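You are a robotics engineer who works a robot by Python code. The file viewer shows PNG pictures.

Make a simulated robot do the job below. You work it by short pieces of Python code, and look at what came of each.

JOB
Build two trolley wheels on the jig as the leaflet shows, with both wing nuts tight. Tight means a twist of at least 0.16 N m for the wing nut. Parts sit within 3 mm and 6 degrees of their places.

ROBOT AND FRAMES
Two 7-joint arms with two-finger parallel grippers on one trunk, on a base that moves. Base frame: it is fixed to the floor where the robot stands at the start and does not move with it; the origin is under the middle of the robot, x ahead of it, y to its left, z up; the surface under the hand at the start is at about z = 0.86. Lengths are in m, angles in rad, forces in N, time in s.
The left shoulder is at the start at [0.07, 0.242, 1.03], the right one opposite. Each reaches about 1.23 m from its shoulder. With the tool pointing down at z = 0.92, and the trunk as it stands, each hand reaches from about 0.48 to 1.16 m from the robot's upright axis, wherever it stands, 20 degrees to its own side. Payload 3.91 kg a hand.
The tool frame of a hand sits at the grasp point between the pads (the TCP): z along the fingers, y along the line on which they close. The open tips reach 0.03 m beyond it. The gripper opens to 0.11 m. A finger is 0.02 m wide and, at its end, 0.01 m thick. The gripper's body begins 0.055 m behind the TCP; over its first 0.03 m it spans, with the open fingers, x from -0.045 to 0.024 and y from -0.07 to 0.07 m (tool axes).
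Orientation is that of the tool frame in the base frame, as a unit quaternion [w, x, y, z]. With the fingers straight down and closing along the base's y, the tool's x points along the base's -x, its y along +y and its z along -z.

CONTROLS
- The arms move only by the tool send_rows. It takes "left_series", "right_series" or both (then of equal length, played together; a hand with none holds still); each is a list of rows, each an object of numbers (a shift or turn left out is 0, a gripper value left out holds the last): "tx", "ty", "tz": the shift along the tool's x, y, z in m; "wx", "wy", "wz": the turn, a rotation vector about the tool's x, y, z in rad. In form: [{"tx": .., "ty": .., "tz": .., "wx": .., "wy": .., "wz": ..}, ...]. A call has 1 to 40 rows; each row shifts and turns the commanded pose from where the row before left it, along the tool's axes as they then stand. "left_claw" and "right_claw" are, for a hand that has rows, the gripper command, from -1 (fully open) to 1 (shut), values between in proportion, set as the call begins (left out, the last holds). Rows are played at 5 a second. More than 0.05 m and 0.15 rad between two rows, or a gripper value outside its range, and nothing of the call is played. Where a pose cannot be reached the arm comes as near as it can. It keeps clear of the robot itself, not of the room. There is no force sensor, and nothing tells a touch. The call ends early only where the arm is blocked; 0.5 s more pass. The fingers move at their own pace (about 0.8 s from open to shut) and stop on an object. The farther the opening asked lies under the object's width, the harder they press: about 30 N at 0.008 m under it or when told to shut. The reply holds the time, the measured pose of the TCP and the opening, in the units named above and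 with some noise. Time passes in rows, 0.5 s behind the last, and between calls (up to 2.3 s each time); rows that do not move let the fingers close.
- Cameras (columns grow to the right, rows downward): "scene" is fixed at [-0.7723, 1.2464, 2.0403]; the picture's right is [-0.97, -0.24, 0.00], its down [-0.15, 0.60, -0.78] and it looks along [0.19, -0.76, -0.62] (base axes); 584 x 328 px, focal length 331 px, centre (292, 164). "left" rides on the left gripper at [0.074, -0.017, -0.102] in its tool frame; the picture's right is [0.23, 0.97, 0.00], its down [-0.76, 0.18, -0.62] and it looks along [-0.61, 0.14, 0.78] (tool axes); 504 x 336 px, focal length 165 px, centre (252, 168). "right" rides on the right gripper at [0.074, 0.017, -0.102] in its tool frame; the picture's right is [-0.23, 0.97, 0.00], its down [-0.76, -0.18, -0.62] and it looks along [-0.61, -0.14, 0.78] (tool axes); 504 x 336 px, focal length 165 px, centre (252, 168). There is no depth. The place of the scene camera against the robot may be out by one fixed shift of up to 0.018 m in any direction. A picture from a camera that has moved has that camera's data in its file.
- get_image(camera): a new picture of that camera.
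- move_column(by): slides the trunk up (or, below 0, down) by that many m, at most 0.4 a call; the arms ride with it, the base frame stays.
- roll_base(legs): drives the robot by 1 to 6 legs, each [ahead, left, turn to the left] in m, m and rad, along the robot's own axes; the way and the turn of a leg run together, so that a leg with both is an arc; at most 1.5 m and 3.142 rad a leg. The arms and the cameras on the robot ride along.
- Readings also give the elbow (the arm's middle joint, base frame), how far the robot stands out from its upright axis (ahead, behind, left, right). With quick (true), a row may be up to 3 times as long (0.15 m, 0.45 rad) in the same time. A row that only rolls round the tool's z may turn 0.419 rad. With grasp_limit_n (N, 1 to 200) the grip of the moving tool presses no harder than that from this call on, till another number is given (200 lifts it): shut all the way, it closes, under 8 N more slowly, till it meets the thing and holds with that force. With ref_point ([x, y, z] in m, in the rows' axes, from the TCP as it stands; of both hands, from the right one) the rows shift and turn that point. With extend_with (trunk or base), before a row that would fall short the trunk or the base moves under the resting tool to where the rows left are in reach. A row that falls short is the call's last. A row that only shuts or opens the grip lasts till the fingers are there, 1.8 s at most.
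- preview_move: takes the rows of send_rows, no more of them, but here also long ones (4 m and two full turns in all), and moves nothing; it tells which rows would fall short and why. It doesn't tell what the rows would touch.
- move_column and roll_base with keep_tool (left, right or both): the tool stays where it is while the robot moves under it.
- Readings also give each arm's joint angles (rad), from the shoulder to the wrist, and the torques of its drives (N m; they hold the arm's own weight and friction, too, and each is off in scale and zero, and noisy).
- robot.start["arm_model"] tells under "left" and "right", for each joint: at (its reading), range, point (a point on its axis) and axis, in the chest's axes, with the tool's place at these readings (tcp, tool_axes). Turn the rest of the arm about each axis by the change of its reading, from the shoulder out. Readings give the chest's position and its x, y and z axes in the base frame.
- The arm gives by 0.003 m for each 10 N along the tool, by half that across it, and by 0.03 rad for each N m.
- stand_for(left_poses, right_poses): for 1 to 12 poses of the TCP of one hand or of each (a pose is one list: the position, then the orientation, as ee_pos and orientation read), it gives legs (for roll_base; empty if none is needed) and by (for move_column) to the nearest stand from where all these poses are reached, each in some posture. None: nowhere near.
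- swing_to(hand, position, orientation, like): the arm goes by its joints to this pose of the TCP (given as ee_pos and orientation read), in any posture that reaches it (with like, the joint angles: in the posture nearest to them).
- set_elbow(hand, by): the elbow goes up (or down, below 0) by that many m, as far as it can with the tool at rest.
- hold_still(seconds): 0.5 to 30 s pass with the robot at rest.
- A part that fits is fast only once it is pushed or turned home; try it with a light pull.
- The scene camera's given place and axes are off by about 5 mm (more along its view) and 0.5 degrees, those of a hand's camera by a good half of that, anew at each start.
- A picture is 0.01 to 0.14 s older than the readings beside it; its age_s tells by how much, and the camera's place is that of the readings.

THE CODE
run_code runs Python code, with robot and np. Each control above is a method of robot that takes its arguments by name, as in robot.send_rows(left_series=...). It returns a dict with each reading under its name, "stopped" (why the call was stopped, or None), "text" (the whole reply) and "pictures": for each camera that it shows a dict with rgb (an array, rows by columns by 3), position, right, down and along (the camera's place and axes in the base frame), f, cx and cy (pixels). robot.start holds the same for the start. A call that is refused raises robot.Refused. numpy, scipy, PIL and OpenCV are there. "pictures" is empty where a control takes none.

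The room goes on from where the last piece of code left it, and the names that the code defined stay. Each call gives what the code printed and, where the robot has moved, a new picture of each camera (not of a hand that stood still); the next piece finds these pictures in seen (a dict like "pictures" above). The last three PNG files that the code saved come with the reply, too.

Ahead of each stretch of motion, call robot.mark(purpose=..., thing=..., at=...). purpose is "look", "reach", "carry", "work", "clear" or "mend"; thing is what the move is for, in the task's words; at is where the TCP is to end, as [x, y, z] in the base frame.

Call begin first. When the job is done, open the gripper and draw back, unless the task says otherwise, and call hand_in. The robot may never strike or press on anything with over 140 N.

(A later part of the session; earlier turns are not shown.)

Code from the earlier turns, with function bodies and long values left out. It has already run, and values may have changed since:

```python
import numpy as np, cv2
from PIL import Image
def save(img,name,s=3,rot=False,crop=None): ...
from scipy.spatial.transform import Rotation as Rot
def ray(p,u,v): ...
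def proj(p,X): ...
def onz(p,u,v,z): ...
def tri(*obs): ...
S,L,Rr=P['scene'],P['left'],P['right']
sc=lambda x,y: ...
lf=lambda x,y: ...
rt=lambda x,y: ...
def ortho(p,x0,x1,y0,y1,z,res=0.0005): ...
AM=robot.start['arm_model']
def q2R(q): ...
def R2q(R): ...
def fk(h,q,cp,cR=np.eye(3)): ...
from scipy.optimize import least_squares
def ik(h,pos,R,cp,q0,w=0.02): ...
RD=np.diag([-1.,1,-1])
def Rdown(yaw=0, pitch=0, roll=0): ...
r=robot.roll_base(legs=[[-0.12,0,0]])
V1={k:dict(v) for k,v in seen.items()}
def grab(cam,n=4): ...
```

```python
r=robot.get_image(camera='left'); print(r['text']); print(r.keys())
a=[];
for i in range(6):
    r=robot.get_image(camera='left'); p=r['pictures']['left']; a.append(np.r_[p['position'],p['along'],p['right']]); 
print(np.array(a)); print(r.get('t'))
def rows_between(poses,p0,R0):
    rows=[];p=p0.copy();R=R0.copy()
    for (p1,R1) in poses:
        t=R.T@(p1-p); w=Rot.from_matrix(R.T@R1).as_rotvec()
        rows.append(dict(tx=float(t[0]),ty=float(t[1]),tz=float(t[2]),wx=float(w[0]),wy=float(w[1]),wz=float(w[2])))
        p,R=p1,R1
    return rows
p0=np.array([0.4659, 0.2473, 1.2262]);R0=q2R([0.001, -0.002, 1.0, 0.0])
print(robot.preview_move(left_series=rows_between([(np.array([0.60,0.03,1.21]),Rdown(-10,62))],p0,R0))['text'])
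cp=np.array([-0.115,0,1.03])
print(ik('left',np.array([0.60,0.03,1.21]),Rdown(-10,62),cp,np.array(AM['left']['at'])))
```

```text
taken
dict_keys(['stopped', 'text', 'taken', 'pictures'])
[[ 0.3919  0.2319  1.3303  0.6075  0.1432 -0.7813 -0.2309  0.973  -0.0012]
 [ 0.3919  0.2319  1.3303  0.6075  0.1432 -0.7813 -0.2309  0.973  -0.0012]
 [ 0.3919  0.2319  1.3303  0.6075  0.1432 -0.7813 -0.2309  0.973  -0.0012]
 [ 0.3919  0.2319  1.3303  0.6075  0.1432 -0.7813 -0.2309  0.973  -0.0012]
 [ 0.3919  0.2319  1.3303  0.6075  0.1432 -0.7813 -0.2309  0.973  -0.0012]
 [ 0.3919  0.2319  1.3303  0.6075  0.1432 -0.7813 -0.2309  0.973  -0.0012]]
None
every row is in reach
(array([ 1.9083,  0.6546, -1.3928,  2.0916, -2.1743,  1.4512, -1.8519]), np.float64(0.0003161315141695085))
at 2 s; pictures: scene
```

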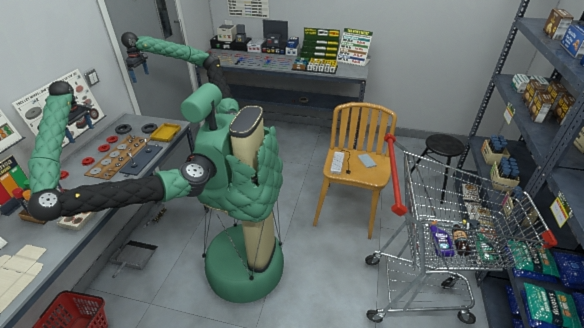

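```python
from scipy.spatial.transform import Slerp
LAST={'r':None}
CMD={'left':(np.array([0.4659,0.2473,1.2262]),q2R([0.001,-0.002,1.0,0.0])),'right':(np.array([0.5302,-0.3239,1.2526]),q2R([0.001,-0.002,1.0,0.0]))}
LOG=[]
def meas(h,r=None):
    r=r or LAST['r']; return np.array(r[h+'_ee_pos']),q2R(r[h+'_orientation'])
def path(start,wps,step=0.035,rstep=0.12,blend=0.03,n=None,ease=True):
    # polyline with rounded corners, sampled evenly with soft start and stop
    pts=[start]+[(np.array(p,float),R) for p,R in wps]
    seg=[max(np.linalg.norm(b[0]-a[0])/step,Rot.from_matrix(a[1].T@b[1]).magnitude()/rstep,1e-6) for a,b in zip(pts,pts[1:])]
    s=np.r_[0,np.cumsum(seg)]
    sl=Slerp(s,Rot.from_matrix([p[1] for p in pts])); Pp=np.array([p[0] for p in pts])
    lin=lambda u:np.array([np.interp(u,s,Pp[:,k]) for k in range(3)])
    def pos(u):
        for i in range(1,len(pts)-1):
            la=np.linalg.norm(Pp[i]-Pp[i-1]);lb=np.linalg.norm(Pp[i+1]-Pp[i])
            if la<1e-6 or lb<1e-6: continue
            ua=s[i]-seg[i-1]*min(0.5,blend/la); ub=s[i]+seg[i]*min(0.5,blend/lb)
            if ua<u<ub:
                t=(u-ua)/(ub-ua); return (1-t)**2*lin(ua)+2*t*(1-t)*Pp[i]+t*t*lin(ub)
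        return lin(u)
    N=n or int(np.ceil(s[-1]+(1.0 if ease and s[-1]>2 else 0)-1e-6)); N=max(N,1)
    w=np.ones(N)
    if ease and N>3: w[0]=0.55;w[-1]=0.45
    us=np.cumsum(w)/w.sum()*s[-1]
    return [(pos(min(u,s[-1])),sl(min(u,s[-1])).as_matrix()) for u in us]
def play(h,poses,claw=None,verbose=True,**kw):
    rows=rows_between(poses,*CMD[h])
    a={h+'_series':rows}
    if claw is not None: a[h+'_claw']=float(claw)
    r=robot.send_rows(**a,**kw); LAST['r']=r
    CMD[h]=(poses[-1][0].copy(),poses[-1][1].copy())
    p,R=meas(h)
    LOG.append((h,CMD[h],r))
    if verbose: print(h,'t',r['t'],'n',len(rows),'stop',r['stopped'],'pos',p,'err mm',((p-CMD[h][0])*1000).round(1),'rot',np.degrees(Rot.from_matrix(R@CMD[h][1].T).as_rotvec()).round(2),'gap',r[h+'_finger_gap'])
    return r
def go(h,wps,claw=None,kw={},**pk):
    return play(h,path(CMD[h],wps,**pk),claw,**kw)
def claw_for(gap): return float(np.clip(1-2*gap/0.11,-1,1))
robot.mark(purpose="look",thing="leaflet",at=[0.60,0.03,1.21])
r=go('left',[([0.60,0.03,1.21],Rdown(-10,62))],claw=claw_for(0.11))
print(r['text'],r['pictures'].keys())
p,_=grab('left',6); V2=p
save(p['rgb'],'left.png',4,True,crop=(70,0,450,230))
```

```text
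left t 5.0 n 11 stop None pos [0.6025 0.032  1.2092] err mm [ 2.5  2.  -0.8] rot [ 0.19  0.1  -0.33] gap 0.1099
t: 5.0
left_ee_pos: [0.6025, 0.032, 1.2092]
left_orientation: [0.512, 0.078, 0.854, -0.045]
left_finger_gap: 0.1099
left_joint angles: [1.998, 0.672, -1.466, 2.108, -2.14, 1.405, -1.82]
left_joint torques: [41.58, -5.9, 13.28, -6.96, -0.6, -0.03, 0.03]
left_elbow: [0.3509, 0.5505, 1.2177]
right_ee_pos: [0.5324, -0.325, 1.2503]
right_orientation: [-0.002, -0.001, 1.0, 0.0]
right_finger_gap: 0.1099
right_joint angles: [2.138, 0.96, -1.489, 1.782, -1.108, 2.014, -2.199]
right_joint torques: [24.52, -18.91, 8.66, -12.01, -0.02, -0.81, -0.22]
right_elbow: [0.2366, -0.6618, 1.2166]
left joints allow a turn about the tool's z of: [1.745, -5.411]
trunk travel left (down, up): [-0.475, 0.465]
robot x, y, heading: [-0.1252, 0.0034, 0.001]
stands out: [0.766, 0.27, 0.63, 0.752]
chest position: [-0.1136, -0.0017, 1.0287]
chest axes: [[1.0, 0.0029, -0.0086], [-0.0029, 1.0, 0.0014], [0.0086, -0.0014, 1.0]] dict_keys([])
at 5 s; pictures: scene, left, left.png
```

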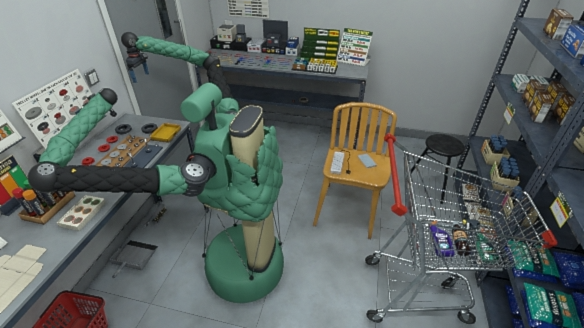

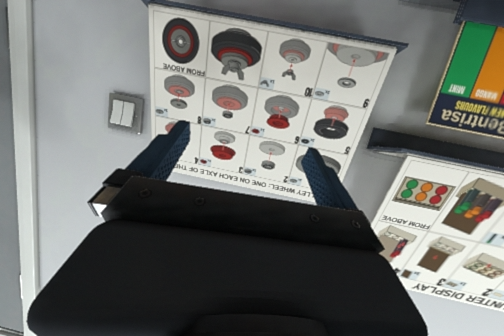

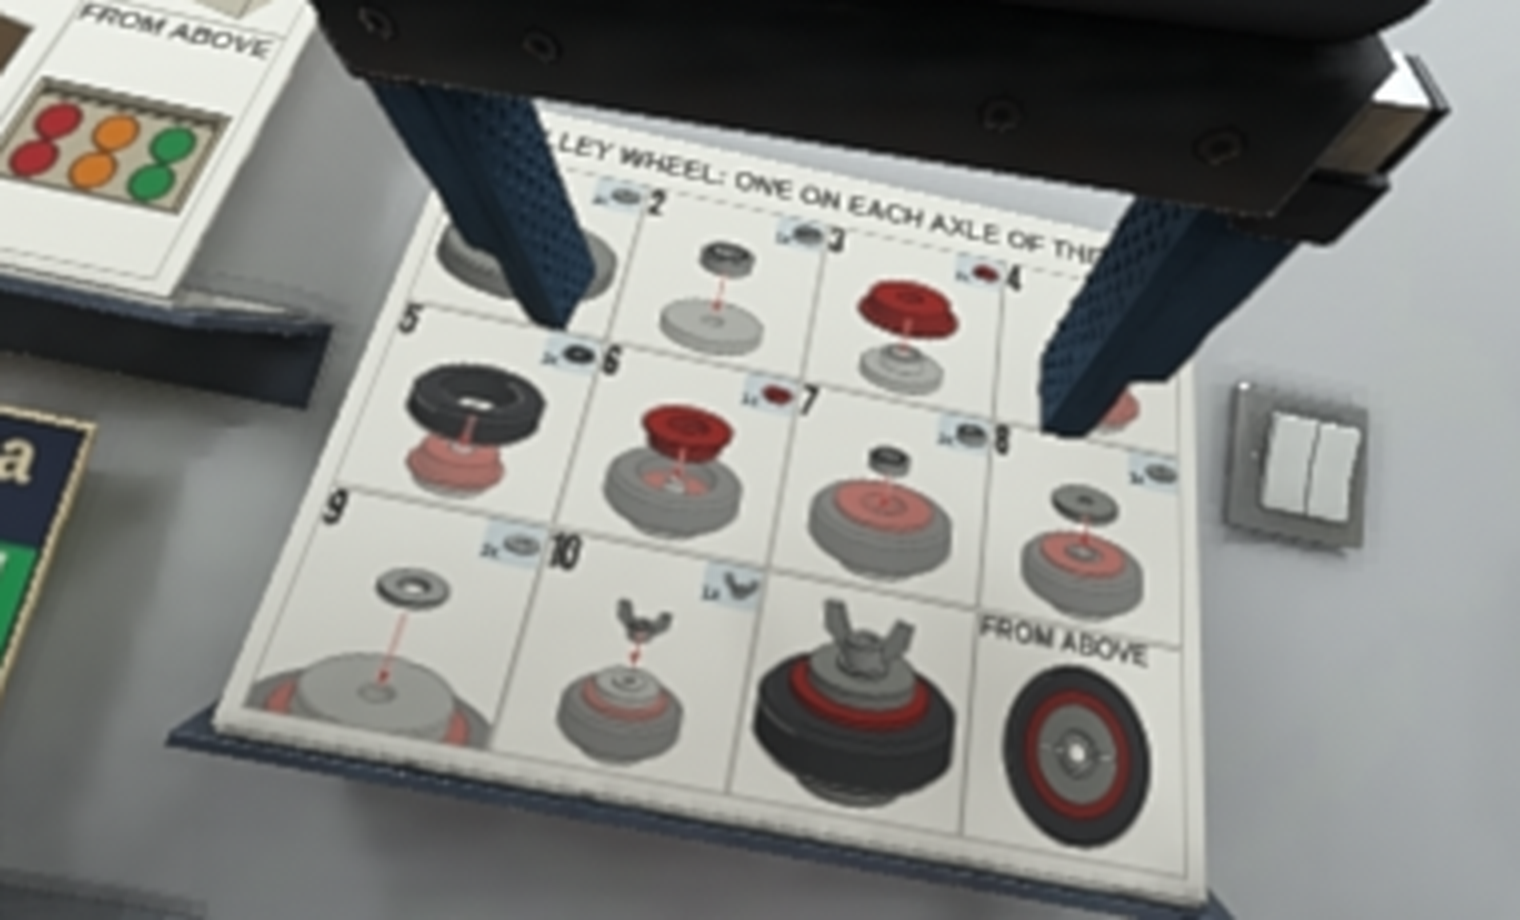

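```python
S2,_=grab('scene',10)
V2,_=grab('left',12)
def plane_view(p,o,ex,ey,w,h,res):
    a,b=np.meshgrid(np.arange(0,w,res),np.arange(0,h,res))
    X=o+a[...,None]*ex+b[...,None]*ey
    uv=proj(p,X).astype(np.float32)-0.5
    return cv2.remap(p['rgb'],uv[...,0],uv[...,1],cv2.INTER_LANCZOS4)
ey=np.array([-0.045,0,-0.3]);ey/=np.linalg.norm(ey)
o=np.array([0.835,0.24,1.33])
Image.fromarray(plane_view(V2,o,np.array([0,-1.,0]),ey,0.48,0.36,0.0003)).save('leaf1.png')
Image.fromarray(plane_view(S2,o,np.array([0,-1.,0]),ey,0.48,0.36,0.0005)).save('leaf2.png')
save(S2['rgb'],'scene.png',9,crop=(50,110,190,200))
l2=lambda x,y:(V2,450-x/4,230-y/4)
print(tri(l2(1203,895),lf(1425,615),sc(628,452)),tri(l2(215,728),lf(838,515),sc(300,693)))
```

```text
(array([ 0.7802, -0.2029,  1.0063]), [array([-3.5, -3.5]), array([-4.5, -0.6]), array([-1.6,  0.7])]) (array([0.7737, 0.2162, 1.0086]), [array([ 3.9, -1.5]), array([-2.3,  0.5]), array([-0.4,  0.2])])
at 5 s; pictures: leaf1.png, leaf2.png, scene.png
```

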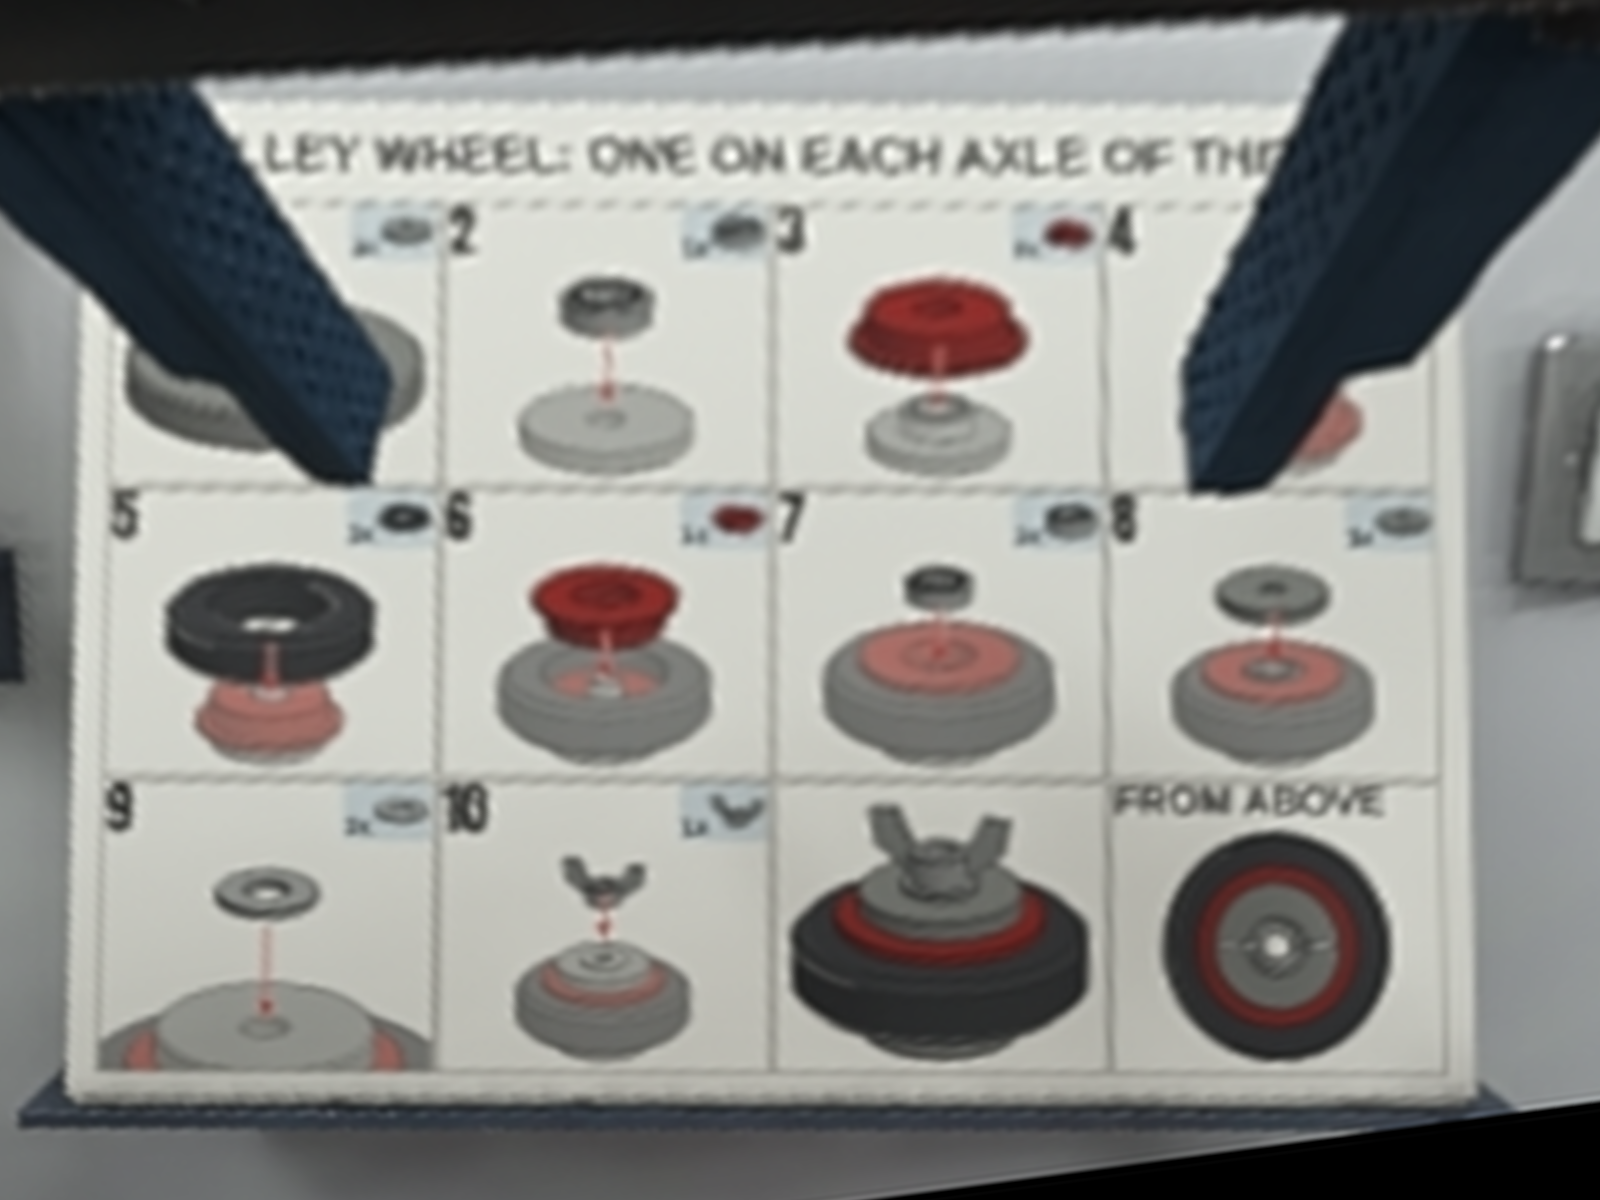

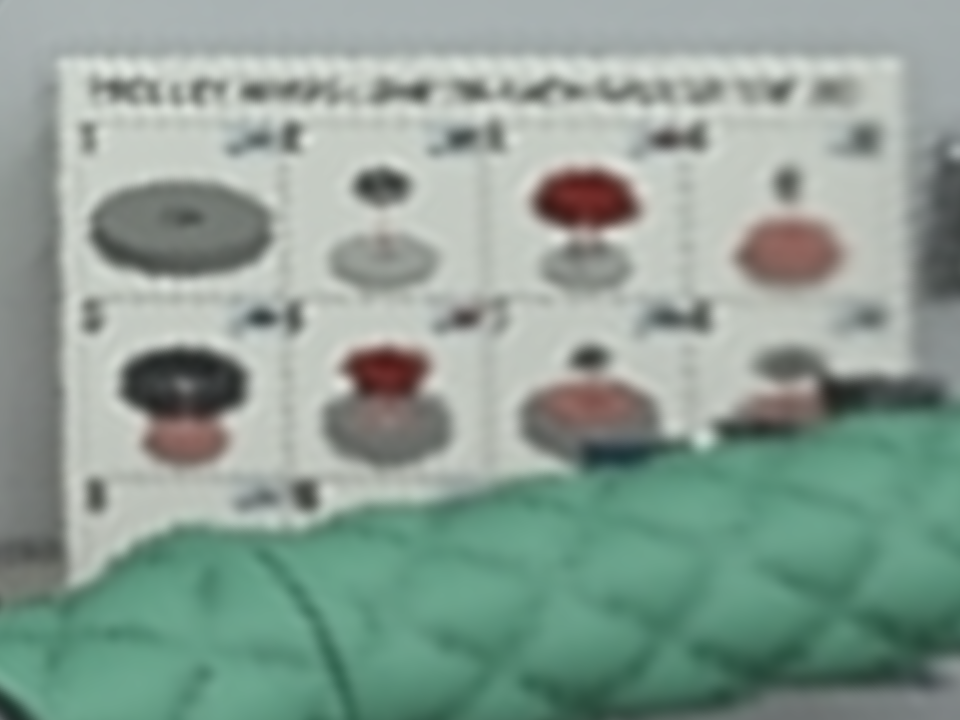

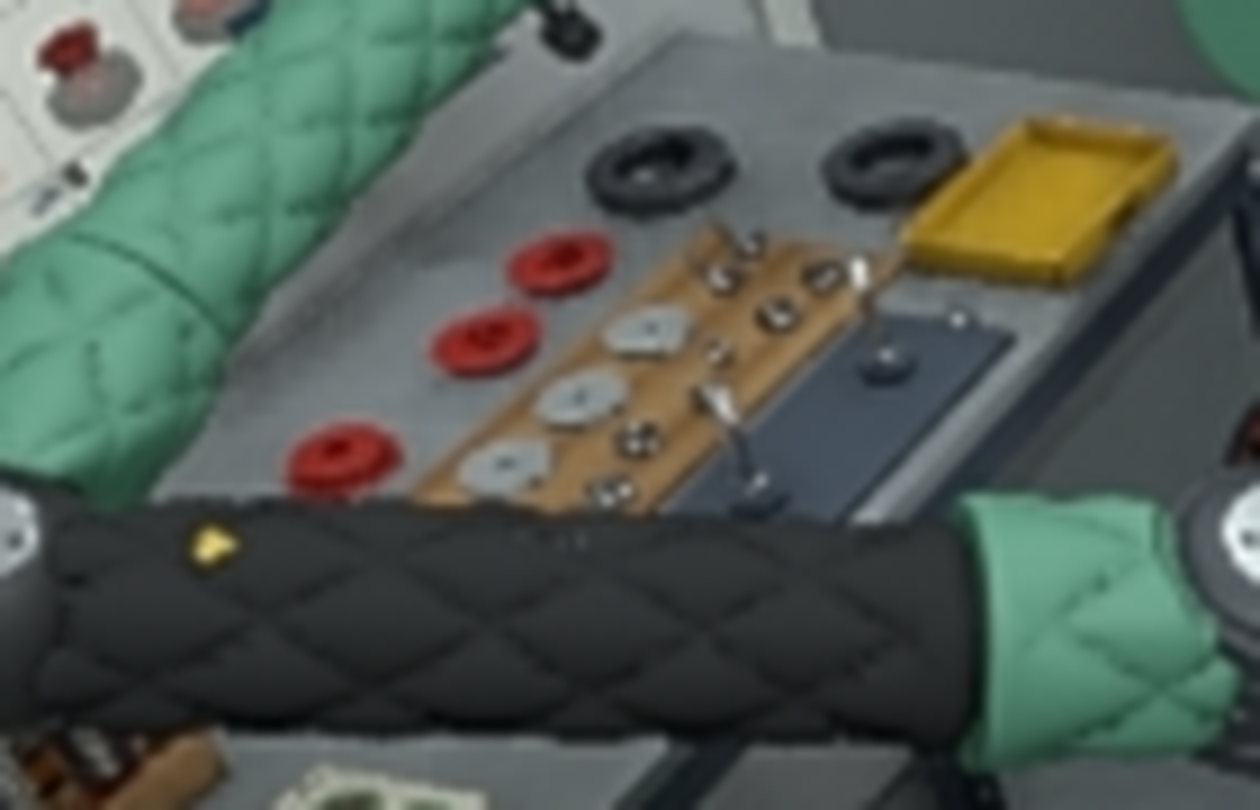

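```python
def ortho(p,x0,x1,y0,y1,z,res=0.0005,grid=0.05):
    xs=np.arange(x1,x0,-res); ys=np.arange(y1,y0,-res)
    X,Y=np.meshgrid(xs,ys,indexing='ij')
    uv=proj(p,np.stack([X,Y,np.full_like(X,z)],-1)).astype(np.float32)-0.5
    im=cv2.remap(p['rgb'],uv[...,0],uv[...,1],cv2.INTER_LANCZOS4).copy()
    if grid:
        for x in np.arange(np.ceil(x0/grid)*grid,x1,grid):
            r_=int(round((x1-x)/res)); cv2.line(im,(0,r_),(12,r_),(0,255,0),1); cv2.putText(im,'%.3f'%x,(14,r_+4),0,0.45,(0,255,0),1)
            for y in np.arange(np.ceil(y0/grid)*grid,y1,grid):
                c=int(round((y1-y)/res)); cv2.drawMarker(im,(c,r_),(0,255,0),0,5,1)
        for y in np.arange(np.ceil(y0/grid)*grid,y1,grid):
            c=int(round((y1-y)/res)); cv2.putText(im,'%.3f'%y,(c-20,14),0,0.45,(0,255,0),1)
    return im
Image.fromarray(ortho(V1['left'],0.36,0.85,-0.4,0.3,0.875)).save('a.png')
Image.fromarray(ortho(V1['right'],0.36,0.85,-0.4,0.3,0.875)).save('b.png')
Image.fromarray(ortho(L,0.36,0.85,-0.4,0.3,0.875)).save('c.png')
```

```text
at 5 s; pictures: a.png, b.png, c.png
```

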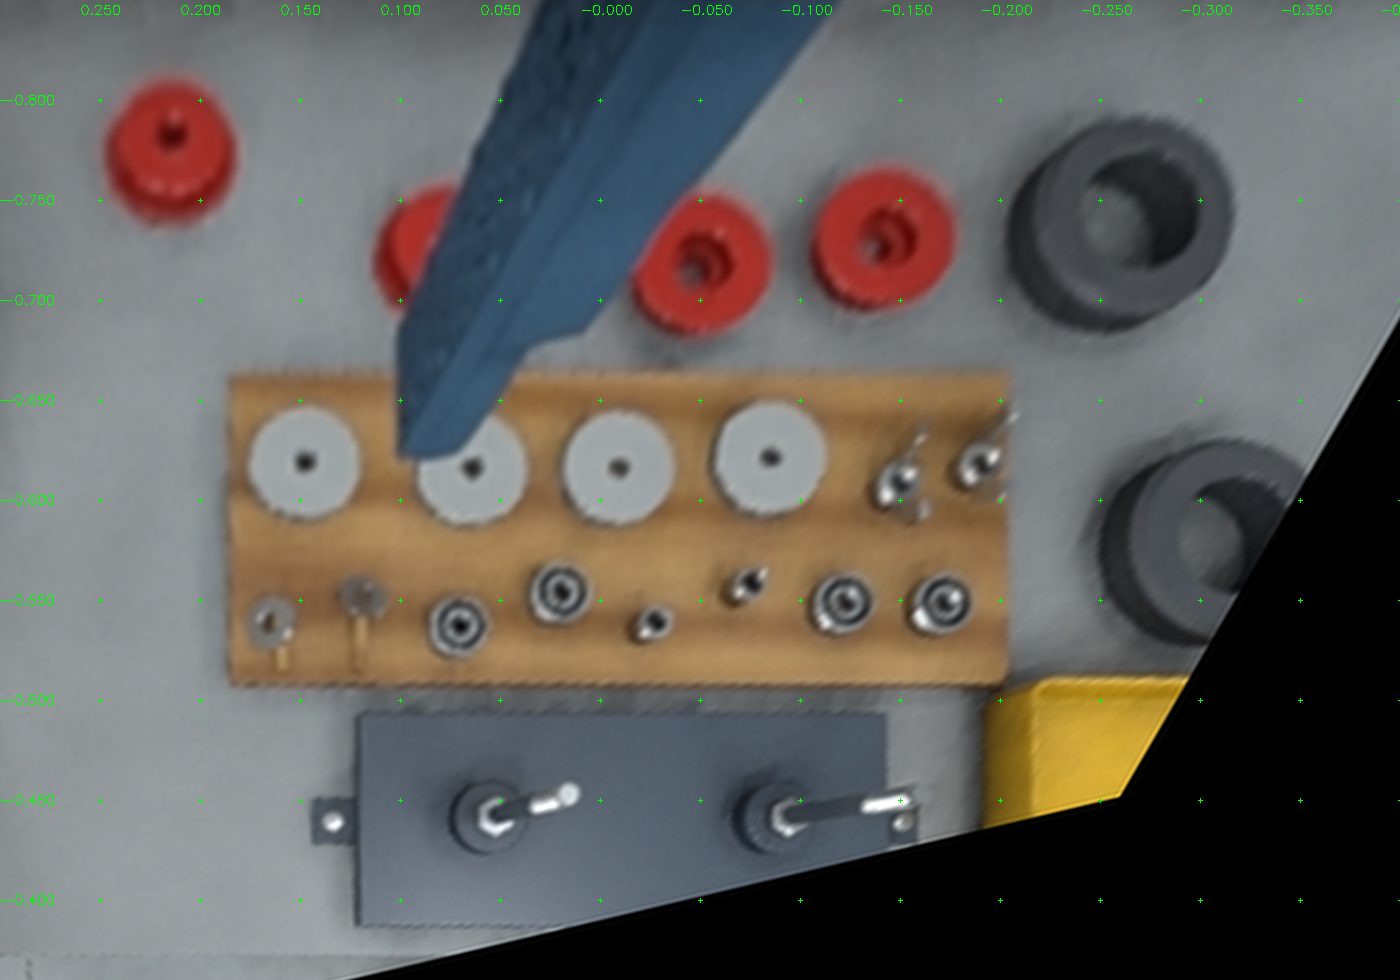

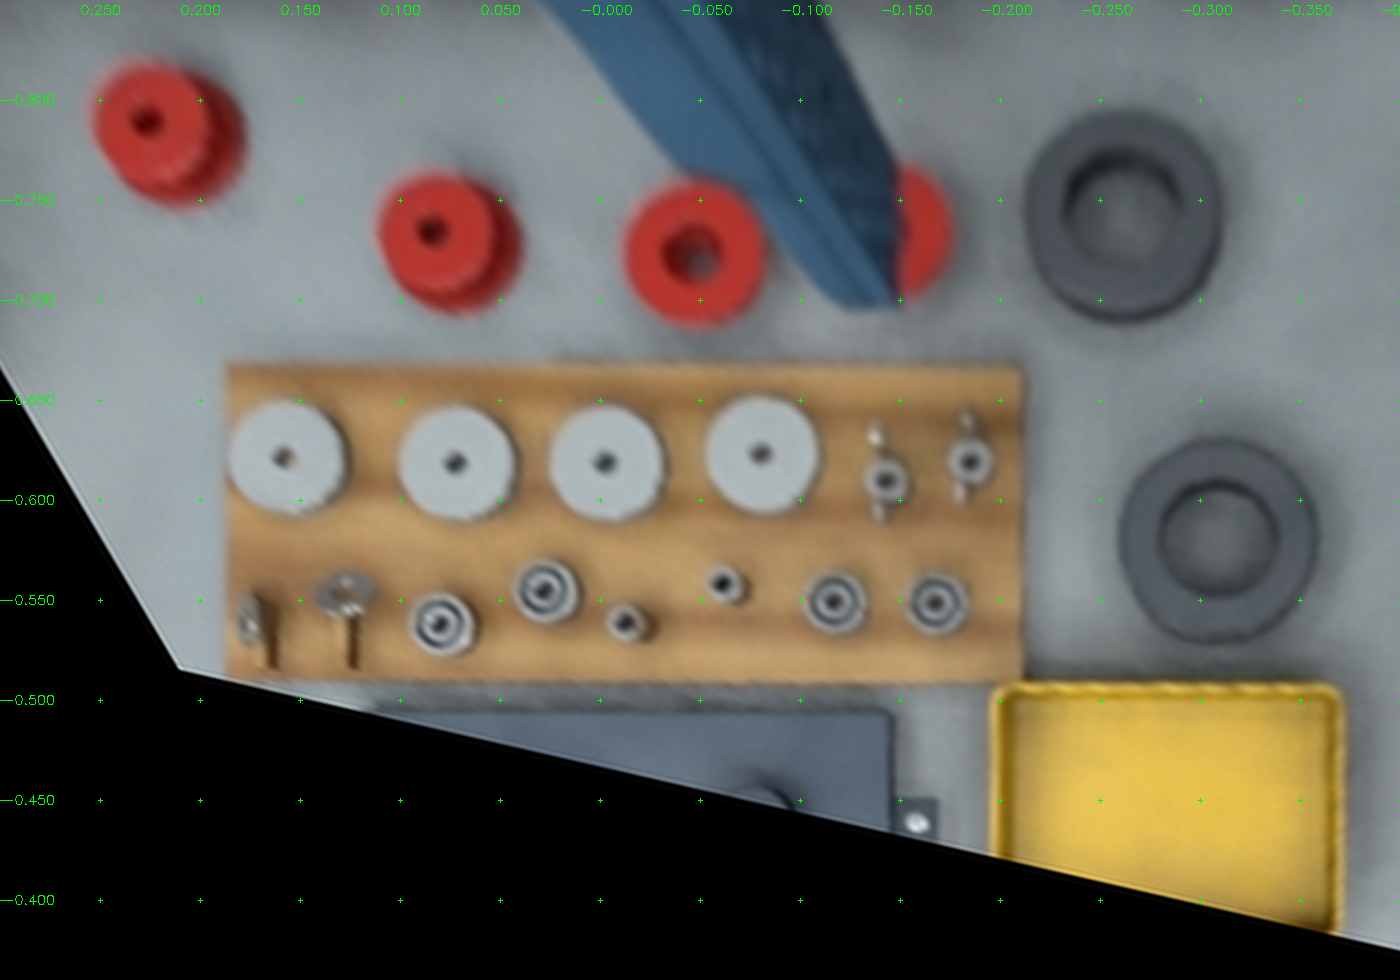

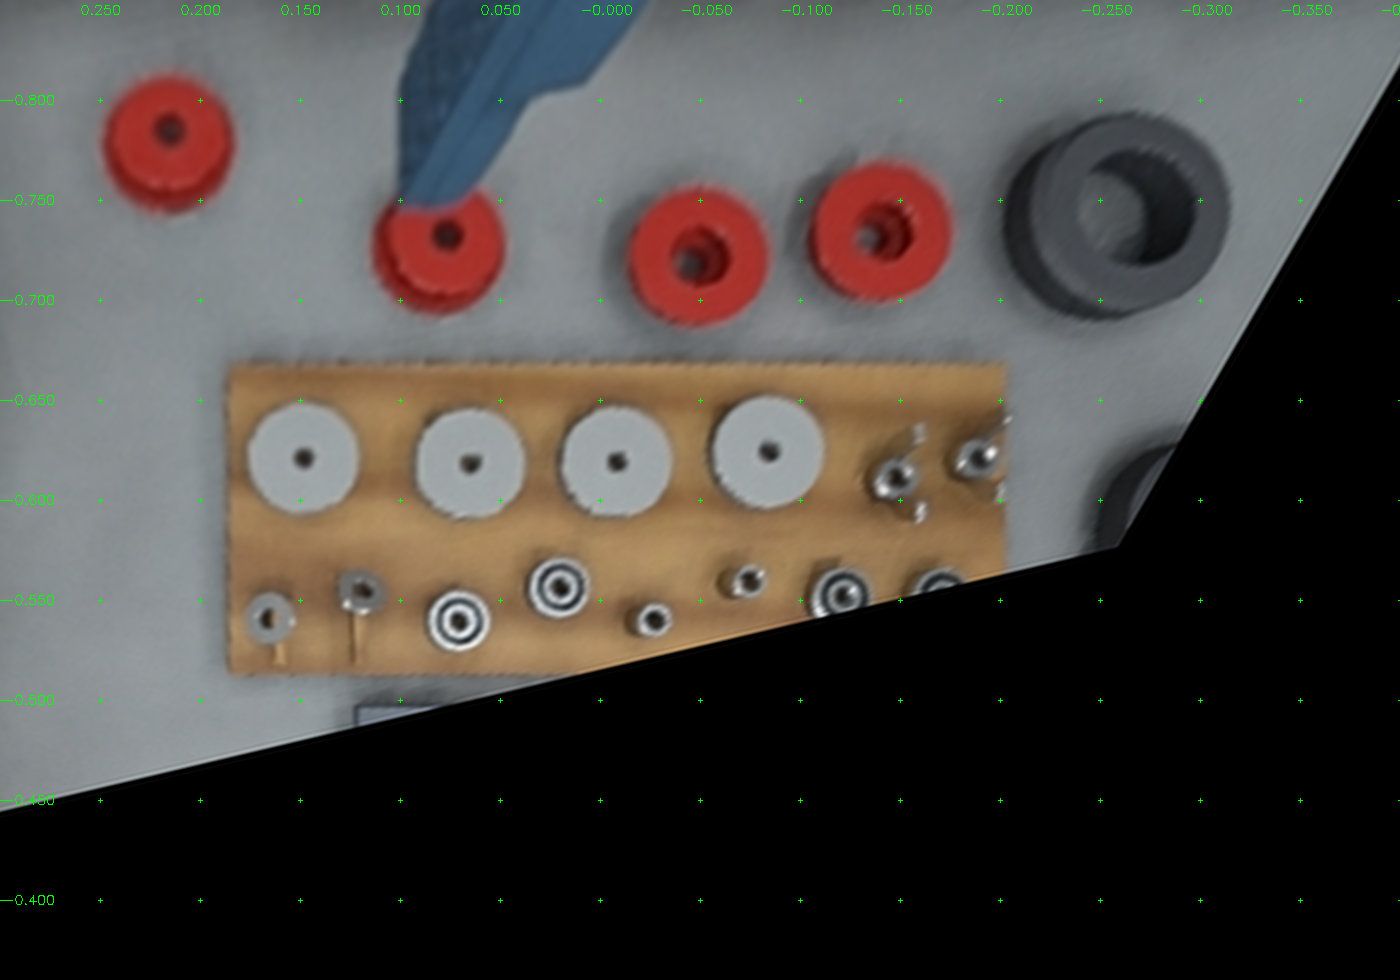

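```python
VIEWS={}
def snap(name,h='left',n=6):
    p,_=grab(h,n); p['hand']=h; p['tcp']=meas(h); p['cmd']=(CMD[h][0].copy(),CMD[h][1].copy()); p['gap']=LAST['r'][h+'_finger_gap']; p['r']=LAST['r']
    VIEWS[name]=p; return p
robot.mark(purpose="reach",thing="first grey disc",at=[0.617,0.15,0.90])
r=go('left',[([0.485,0.05,1.04],RD)],claw=claw_for(0.07))
print(r['text'])
p=snap('v3',n=8)
save(p['rgb'],'left.png',4,True,crop=(60,0,420,220))
Image.fromarray(ortho(p,0.36,0.85,-0.3,0.3,0.875,res=0.0004)).save('a.png')
```

```text
left t 8.3 n 11 stop None pos [0.4875 0.0518 1.0395] err mm [ 2.5  1.8 -0.5] rot [0.11 0.11 0.23] gap 0.07
t: 8.3
left_ee_pos: [0.4875, 0.0518, 1.0395]
left_orientation: [-0.001, -0.002, 1.0, 0.001]
left_finger_gap: 0.07
left_joint angles: [1.861, 0.644, -1.475, 2.063, -1.243, 1.695, -1.691]
left_joint torques: [44.07, -3.94, 14.46, -4.38, 0.23, 0.18, 0.07]
left_elbow: [0.3794, 0.5393, 1.1614]
right_ee_pos: [0.5327, -0.325, 1.2501]
right_orientation: [-0.002, -0.001, 1.0, 0.0]
right_finger_gap: 0.1099
right_joint angles: [2.14, 0.958, -1.489, 1.78, -1.107, 2.016, -2.199]
right_joint torques: [23.25, -17.66, 9.33, -12.63, -0.02, -0.9, -0.18]
right_elbow: [0.2355, -0.663, 1.2153]
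left joints allow a turn about the tool's z of: [1.222, -5.236]
trunk travel left (down, up): [-0.475, 0.465]
robot x, y, heading: [-0.1252, 0.0034, 0.001]
stands out: [0.72, 0.27, 0.616, 0.752]
chest position: [-0.113, -0.0004, 1.028]
chest axes: [[1.0, 0.003, -0.0089], [-0.003, 1.0, 0.0016], [0.0089, -0.0015, 1.0]]
at 8 s; pictures: scene, left, left.png, a.png
```

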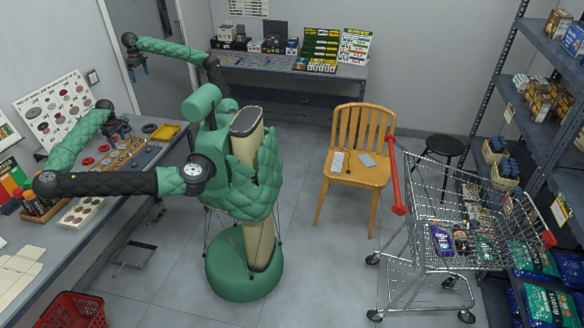

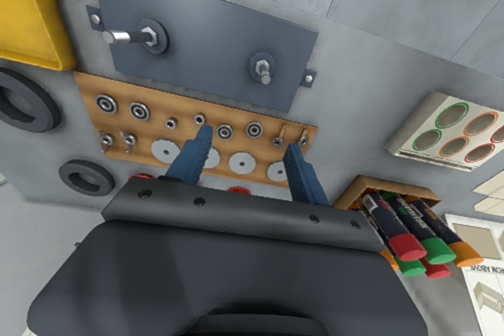

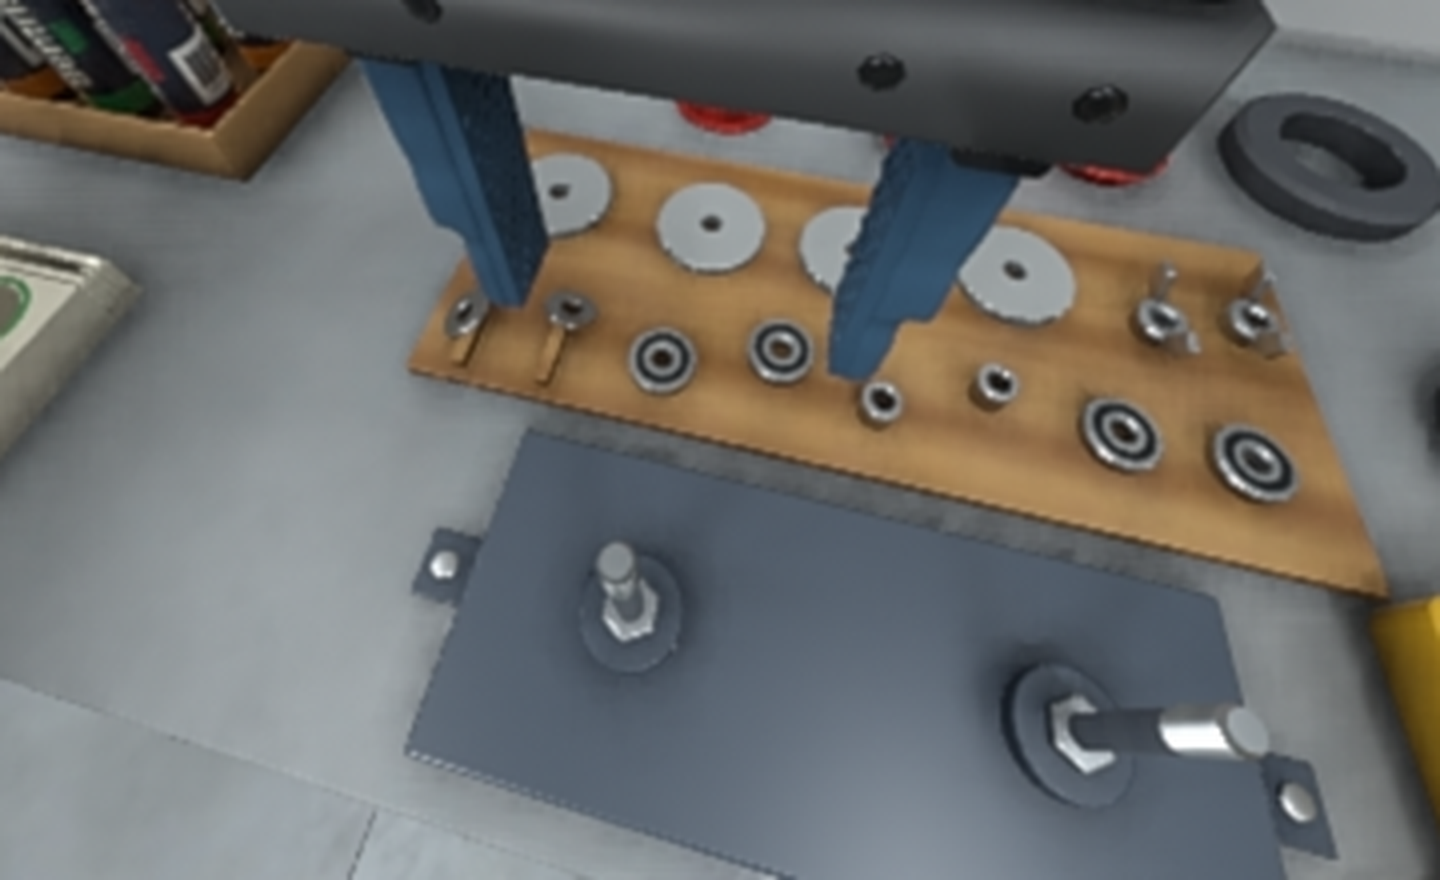

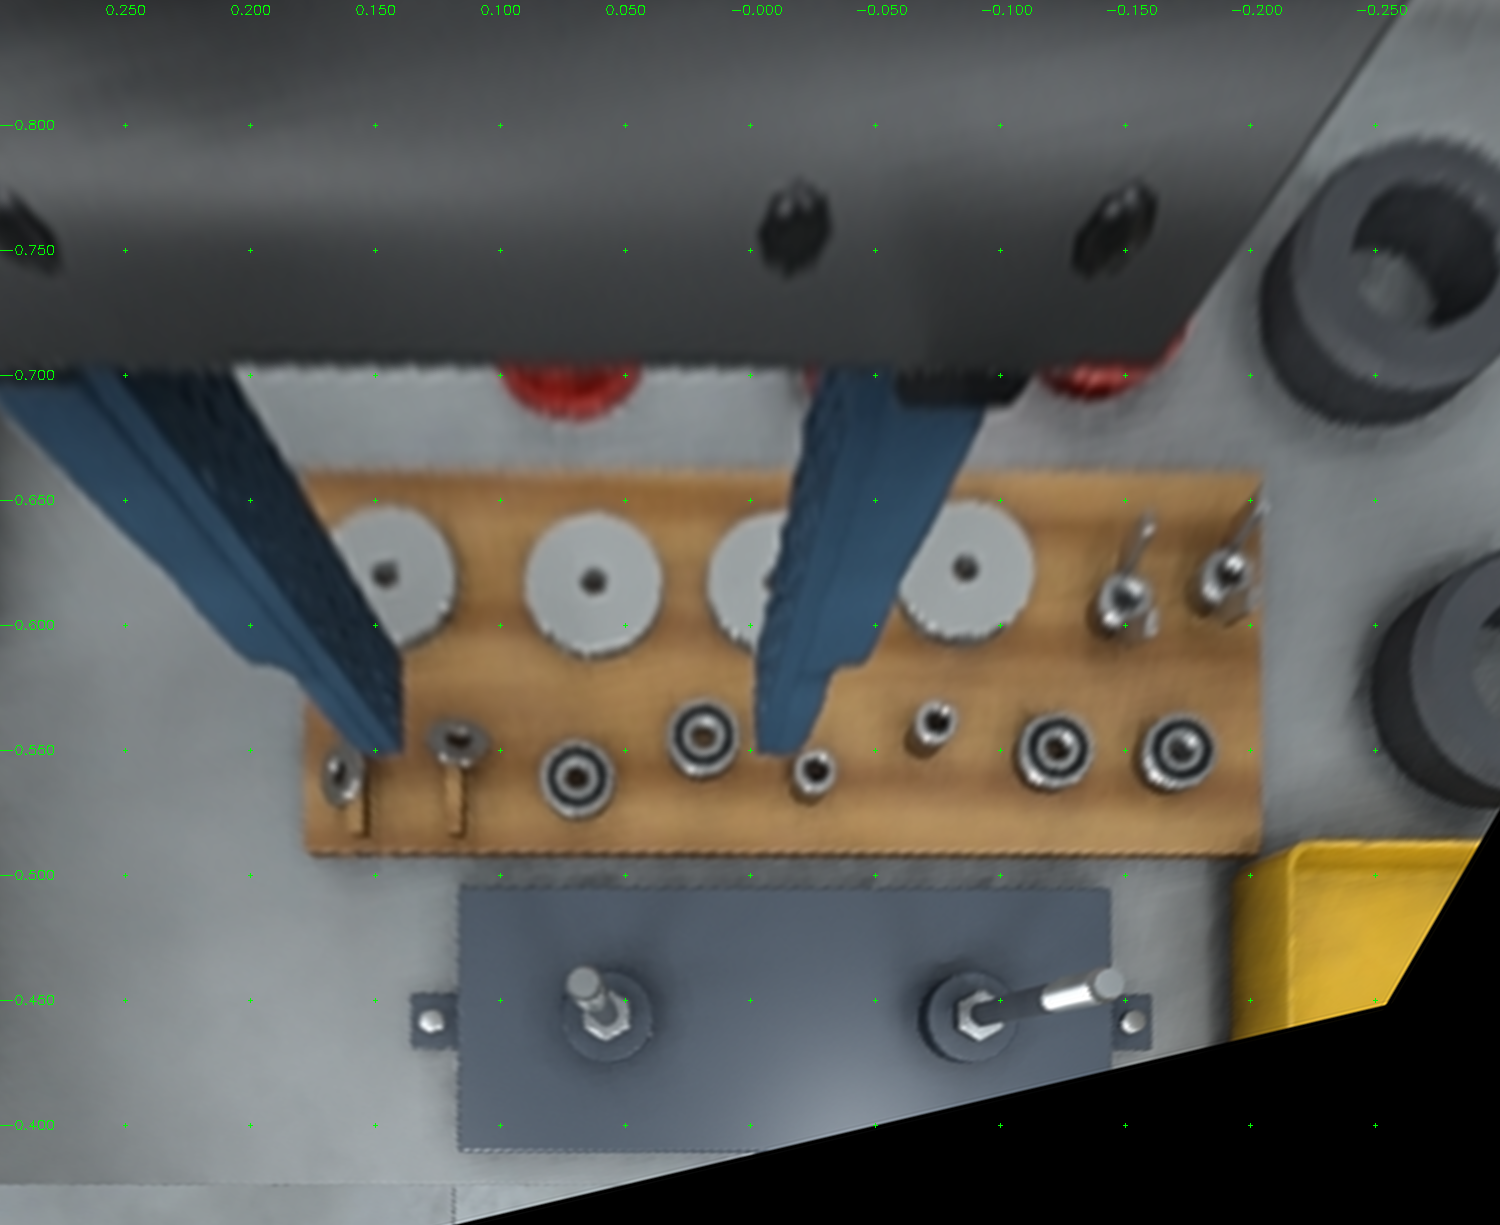

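```python
from scipy.ndimage import map_coordinates, gaussian_filter1d
CMD['left']=(CMD['left'][0]+np.array([0.0025,0.0019,-0.0006]),CMD['left'][1])
for n_,p_,h_ in(('L0',L,'left'),('R0',Rr,'right'),('L1',V1['left'],'left'),('R1',V1['right'],'right'),('L2',V2,'left')):
    VIEWS[n_]=dict(p_); VIEWS[n_]['hand']=h_
CAL={'left':np.zeros(6),'right':np.zeros(6)}
def cam(p,cal=None,d=None):
    # corrected camera: cal in the camera's own axes (shift, turn); d per-picture in base axes
    cal=CAL[p['hand']] if cal is None else cal
    R=np.stack([p['right'],p['down'],p['along']],1); U,_,Vt=np.linalg.svd(R); R=U@Vt
    pos=p['position']+R@cal[:3]; R=R@Rot.from_rotvec(cal[3:6]).as_matrix()
    if d is None: d=p.get('d')
    if d is not None: pos=pos+d[:3]; R=Rot.from_rotvec(d[3:]).as_matrix()@R
    return dict(rgb=p['rgb'],position=pos,right=R[:,0],down=R[:,1],along=R[:,2],f=p['f'],cx=p['cx'],cy=p['cy'])
def chan(p,ch):
    key='ch_'+ch
    if key not in p:
        a=p['rgb'].astype(float)
        p[key]={'g':a.mean(2),'b':a[...,2],'r':a[...,0]-a[...,1],'G':a[...,1],'R':a[...,0]}[ch]
    return p[key]
def circ(c,r,ang,n=None):
    if n is None: e1,e2=np.array([1.,0,0]),np.array([0,1.,0])
    else:
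        n=n/np.linalg.norm(n); e1=np.array([1.,0,0])-n*n[0]; e1/=np.linalg.norm(e1); e2=np.cross(n,e1)
    return np.asarray(c)+r*(np.cos(ang)[:,None]*e1+np.sin(ang)[:,None]*e2)
def fmask(p,uv):
    # True where the own gripper covers the picture
    a=p['rgb'].astype(float)
    if 'fm' not in p:
        m=((a[...,2]-a[...,0])>0.36*a[...,2])&(a[...,2]>25)
        m=cv2.morphologyEx(m.astype(np.uint8),cv2.MORPH_OPEN,np.ones((3,3)))
        poly=np.array([[88,200],[118,170],[132,175],[365,211],[386,248],[504,336],[0,336]]) if p['hand']=='left' else np.array([[416,195],[402,173],[385,176],[140,211],[105,255],[0,336],[504,336]])
        cv2.fillPoly(m,[poly],1); p['fm']=cv2.dilate(m,np.ones((5,5)))
    i=np.clip(uv.astype(int),0,[503,335])
    return (p['fm'][i[:,1],i[:,0]]>0)|(uv[:,0]<3)|(uv[:,0]>501)|(uv[:,1]<3)|(uv[:,1]>333)
def edges(p,c,r,pol,ch='g',arc=(0,180),win=2.0,thr=6,n=None,C=None,N=None):
    # arc: angles from the direction away from the camera (0 far side, 180 near side); pol +1: brighter inside
    C=C or cam(p); c=np.asarray(c,float)
    a0=np.arctan2(*(c-C['position'])[[1,0]])
    rp=r*C['f']/((c-C['position'])@C['along']); N=N or int(max(16,2*np.pi*rp))
    rel=(np.arange(N)+0.5)/N*360-180; rel=rel[(abs(rel)>=arc[0])&(abs(rel)<=arc[1])]; ang=a0+np.radians(rel)
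    uv=proj(C,circ(c,r,ang,n)); tg=proj(C,circ(c,r,ang+1e-3,n))-uv; nr=np.stack([tg[:,1],-tg[:,0]],1); nr/=np.linalg.norm(nr,axis=1)[:,None]
    nr*=np.sign(((proj(C,circ(c,r*1.01,ang,n))-uv)*nr).sum(1))[:,None]
    s=np.arange(-win-1,win+1.01,0.1); Q=uv[:,None]+s[None,:,None]*nr[:,None]
    I=map_coordinates(chan(p,ch),[Q[...,1]-0.5,Q[...,0]-0.5],order=3,mode='nearest')
    g=-pol*gaussian_filter1d(I,4,axis=1,order=1)*10; g[:,abs(s)>win]=-1e9
    k=g.argmax(1); ii=np.arange(len(k)); gm=g[ii,k]
    ok=(gm>thr)&(abs(s[k])<win-0.11); k=np.clip(k,1,len(s)-2)
    den=g[ii,k-1]-2*g[ii,k]+g[ii,k+1]; off=np.where(ok,0.05*(g[ii,k-1]-g[ii,k+1])/np.where(den==0,1,den),0)
    E=uv+(s[k]+off)[:,None]*nr
    return E[ok&~fmask(p,E)]
def cres(C,E,c,r,n=None):
    # pixel distance of edge points from the projected circle
    nn=np.array([0,0,1.]) if n is None else n/np.linalg.norm(n)
    def rad(E):
        d=C['along']+np.outer((E[:,0]-C['cx'])/C['f'],C['right'])+np.outer((E[:,1]-C['cy'])/C['f'],C['down'])
        X=C['position']+d*(((c-C['position'])@nn)/(d@nn))[:,None]; return np.linalg.norm(X-c,axis=1)
    r0=rad(E); gx=(rad(E+[0.05,0])-r0)/0.05; gy=(rad(E+[0,0.05])-r0)/0.05
    return (r0-r)/np.hypot(gx,gy)
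def show(p,items,name,s=8,crop=None,rot=True,C=None,pts=None):
    C=C or cam(p); x0,y0,x1,y1=crop or (0,0,504,336)
    im=cv2.resize(p['rgb'][y0:y1,x0:x1],None,fx=s,fy=s,interpolation=cv2.INTER_LANCZOS4).copy()
    for it in items:
        uv=(proj(C,circ(it[0],it[1],np.linspace(0,2*np.pi,49),it[2] if len(it)>2 else None))-[x0,y0])*s-0.5
        for u in uv: cv2.circle(im,(int(round(u[0])),int(round(u[1]))),1,(0,255,0),-1)
    if pts is not None:
        for u in (np.array(pts)-[x0,y0])*s-0.5: cv2.circle(im,(int(round(u[0])),int(round(u[1]))),2,(255,0,255),-1)
    Image.fromarray(np.ascontiguousarray(im[::-1,::-1] if rot else im)).save(name)
XY=dict(d1=(0.620,0.146),d2=(0.617,0.063),d3=(0.617,-0.009),d4=(0.622,-0.085),b1=(0.539,0.070),b2=(0.555,0.019),b3=(0.550,-0.121),b4=(0.550,-0.171))
# blob-wise first guess per picture: shift that best fits the ring edges
def ringfit(p,c,rings,C=None,its=(3,2,1.2),free=(0,1),n=None):
    C=C or cam(p); c=np.array(c,float); free=list(free)
    for w in its:
        Es=[edges(p,c+[0,0,g.get('dz',0)],g['r'],g['pol'],g.get('ch','g'),g.get('arc',(0,180)),min(w,g.get('win',9)),g.get('thr',6),n=n,C=C) for g in rings]
        if sum(map(len,Es))<8: return None,Es,None
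        def f(x):
            cc=c.copy(); cc[free]=x/1000
            return np.concatenate([cres(C,E,cc+[0,0,g.get('dz',0)],g['r'],n) for E,g in zip(Es,rings) if len(E)])
        s=least_squares(f,c[free]*1000,loss='soft_l1',f_scale=0.2); c[free]=s.x/1000
    return c,Es,np.sqrt(np.mean(s.fun**2))
DISC=[dict(r=0.028,pol=1,ch='b',arc=(0,100))]
for v in('L0','L1','R0','R1','v3'):
    for k in('d1','d2','d3','d4'):
        c,Es,e=ringfit(VIEWS[v],[*XY[k],0.875],DISC,its=(4,3,1.5))
        print(v,k,c,[len(E) for E in Es],e)
save(VIEWS['v3']['rgb'],'a.png',12,True,crop=(190,100,320,190))
save(VIEWS['v3']['rgb'],'b.png',8,True,crop=(90,10,290,100))
```

```text
L0 d1 [0.6206 0.1488 0.875 ] [39] 0.1495922390694059
L0 d2 [0.618  0.0657 0.875 ] [41] 0.22213782097620888
L0 d3 [ 0.619  -0.0076  0.875 ] [41] 0.17618191172465097
L0 d4 [ 0.6244 -0.0836  0.875 ] [43] 0.19321909531503612
L1 d1 [0.6184 0.1479 0.875 ] [34] 0.16503233878852422
L1 d2 [0.6158 0.0646 0.875 ] [18] 0.07936359128078786
L1 d3 [ 0.6166 -0.009   0.875 ] [35] 0.149941250428705
L1 d4 [ 0.6214 -0.0849  0.875 ] [36] 0.22406303402523978
R0 d1 [0.6238 0.1599 0.875 ] [17] 0.06353692268441177
R0 d2 [0.6208 0.0742 0.875 ] [24] 0.08002145585177926
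R0 d3 [ 0.6209 -0.001   0.875 ] [33] 0.0918694959769519
R0 d4 [ 0.626 -0.079  0.875] [44] 0.08865836008523117
R1 d1 [0.6219 0.1573 0.875 ] [38] 0.15973248511487828
R1 d2 [0.6189 0.0727 0.875 ] [39] 0.10276766925843878
R1 d3 [ 0.619  -0.0024  0.875 ] [37] 0.09031136393348504
R1 d4 [ 0.6237 -0.0805  0.875 ] [37] 0.1359956404918692
v3 d1 [0.6198 0.1463 0.875 ] [27] 0.1193070215677373
v3 d2 [0.6167 0.0628 0.875 ] [47] 0.2036300144274891
v3 d3 [ 0.6174 -0.011   0.875 ] [22] 0.08934257347173608
v3 d4 [ 0.6223 -0.0854  0.875 ] [35] 0.1513835370761341
at 8 s; pictures: a.png, b.png
```

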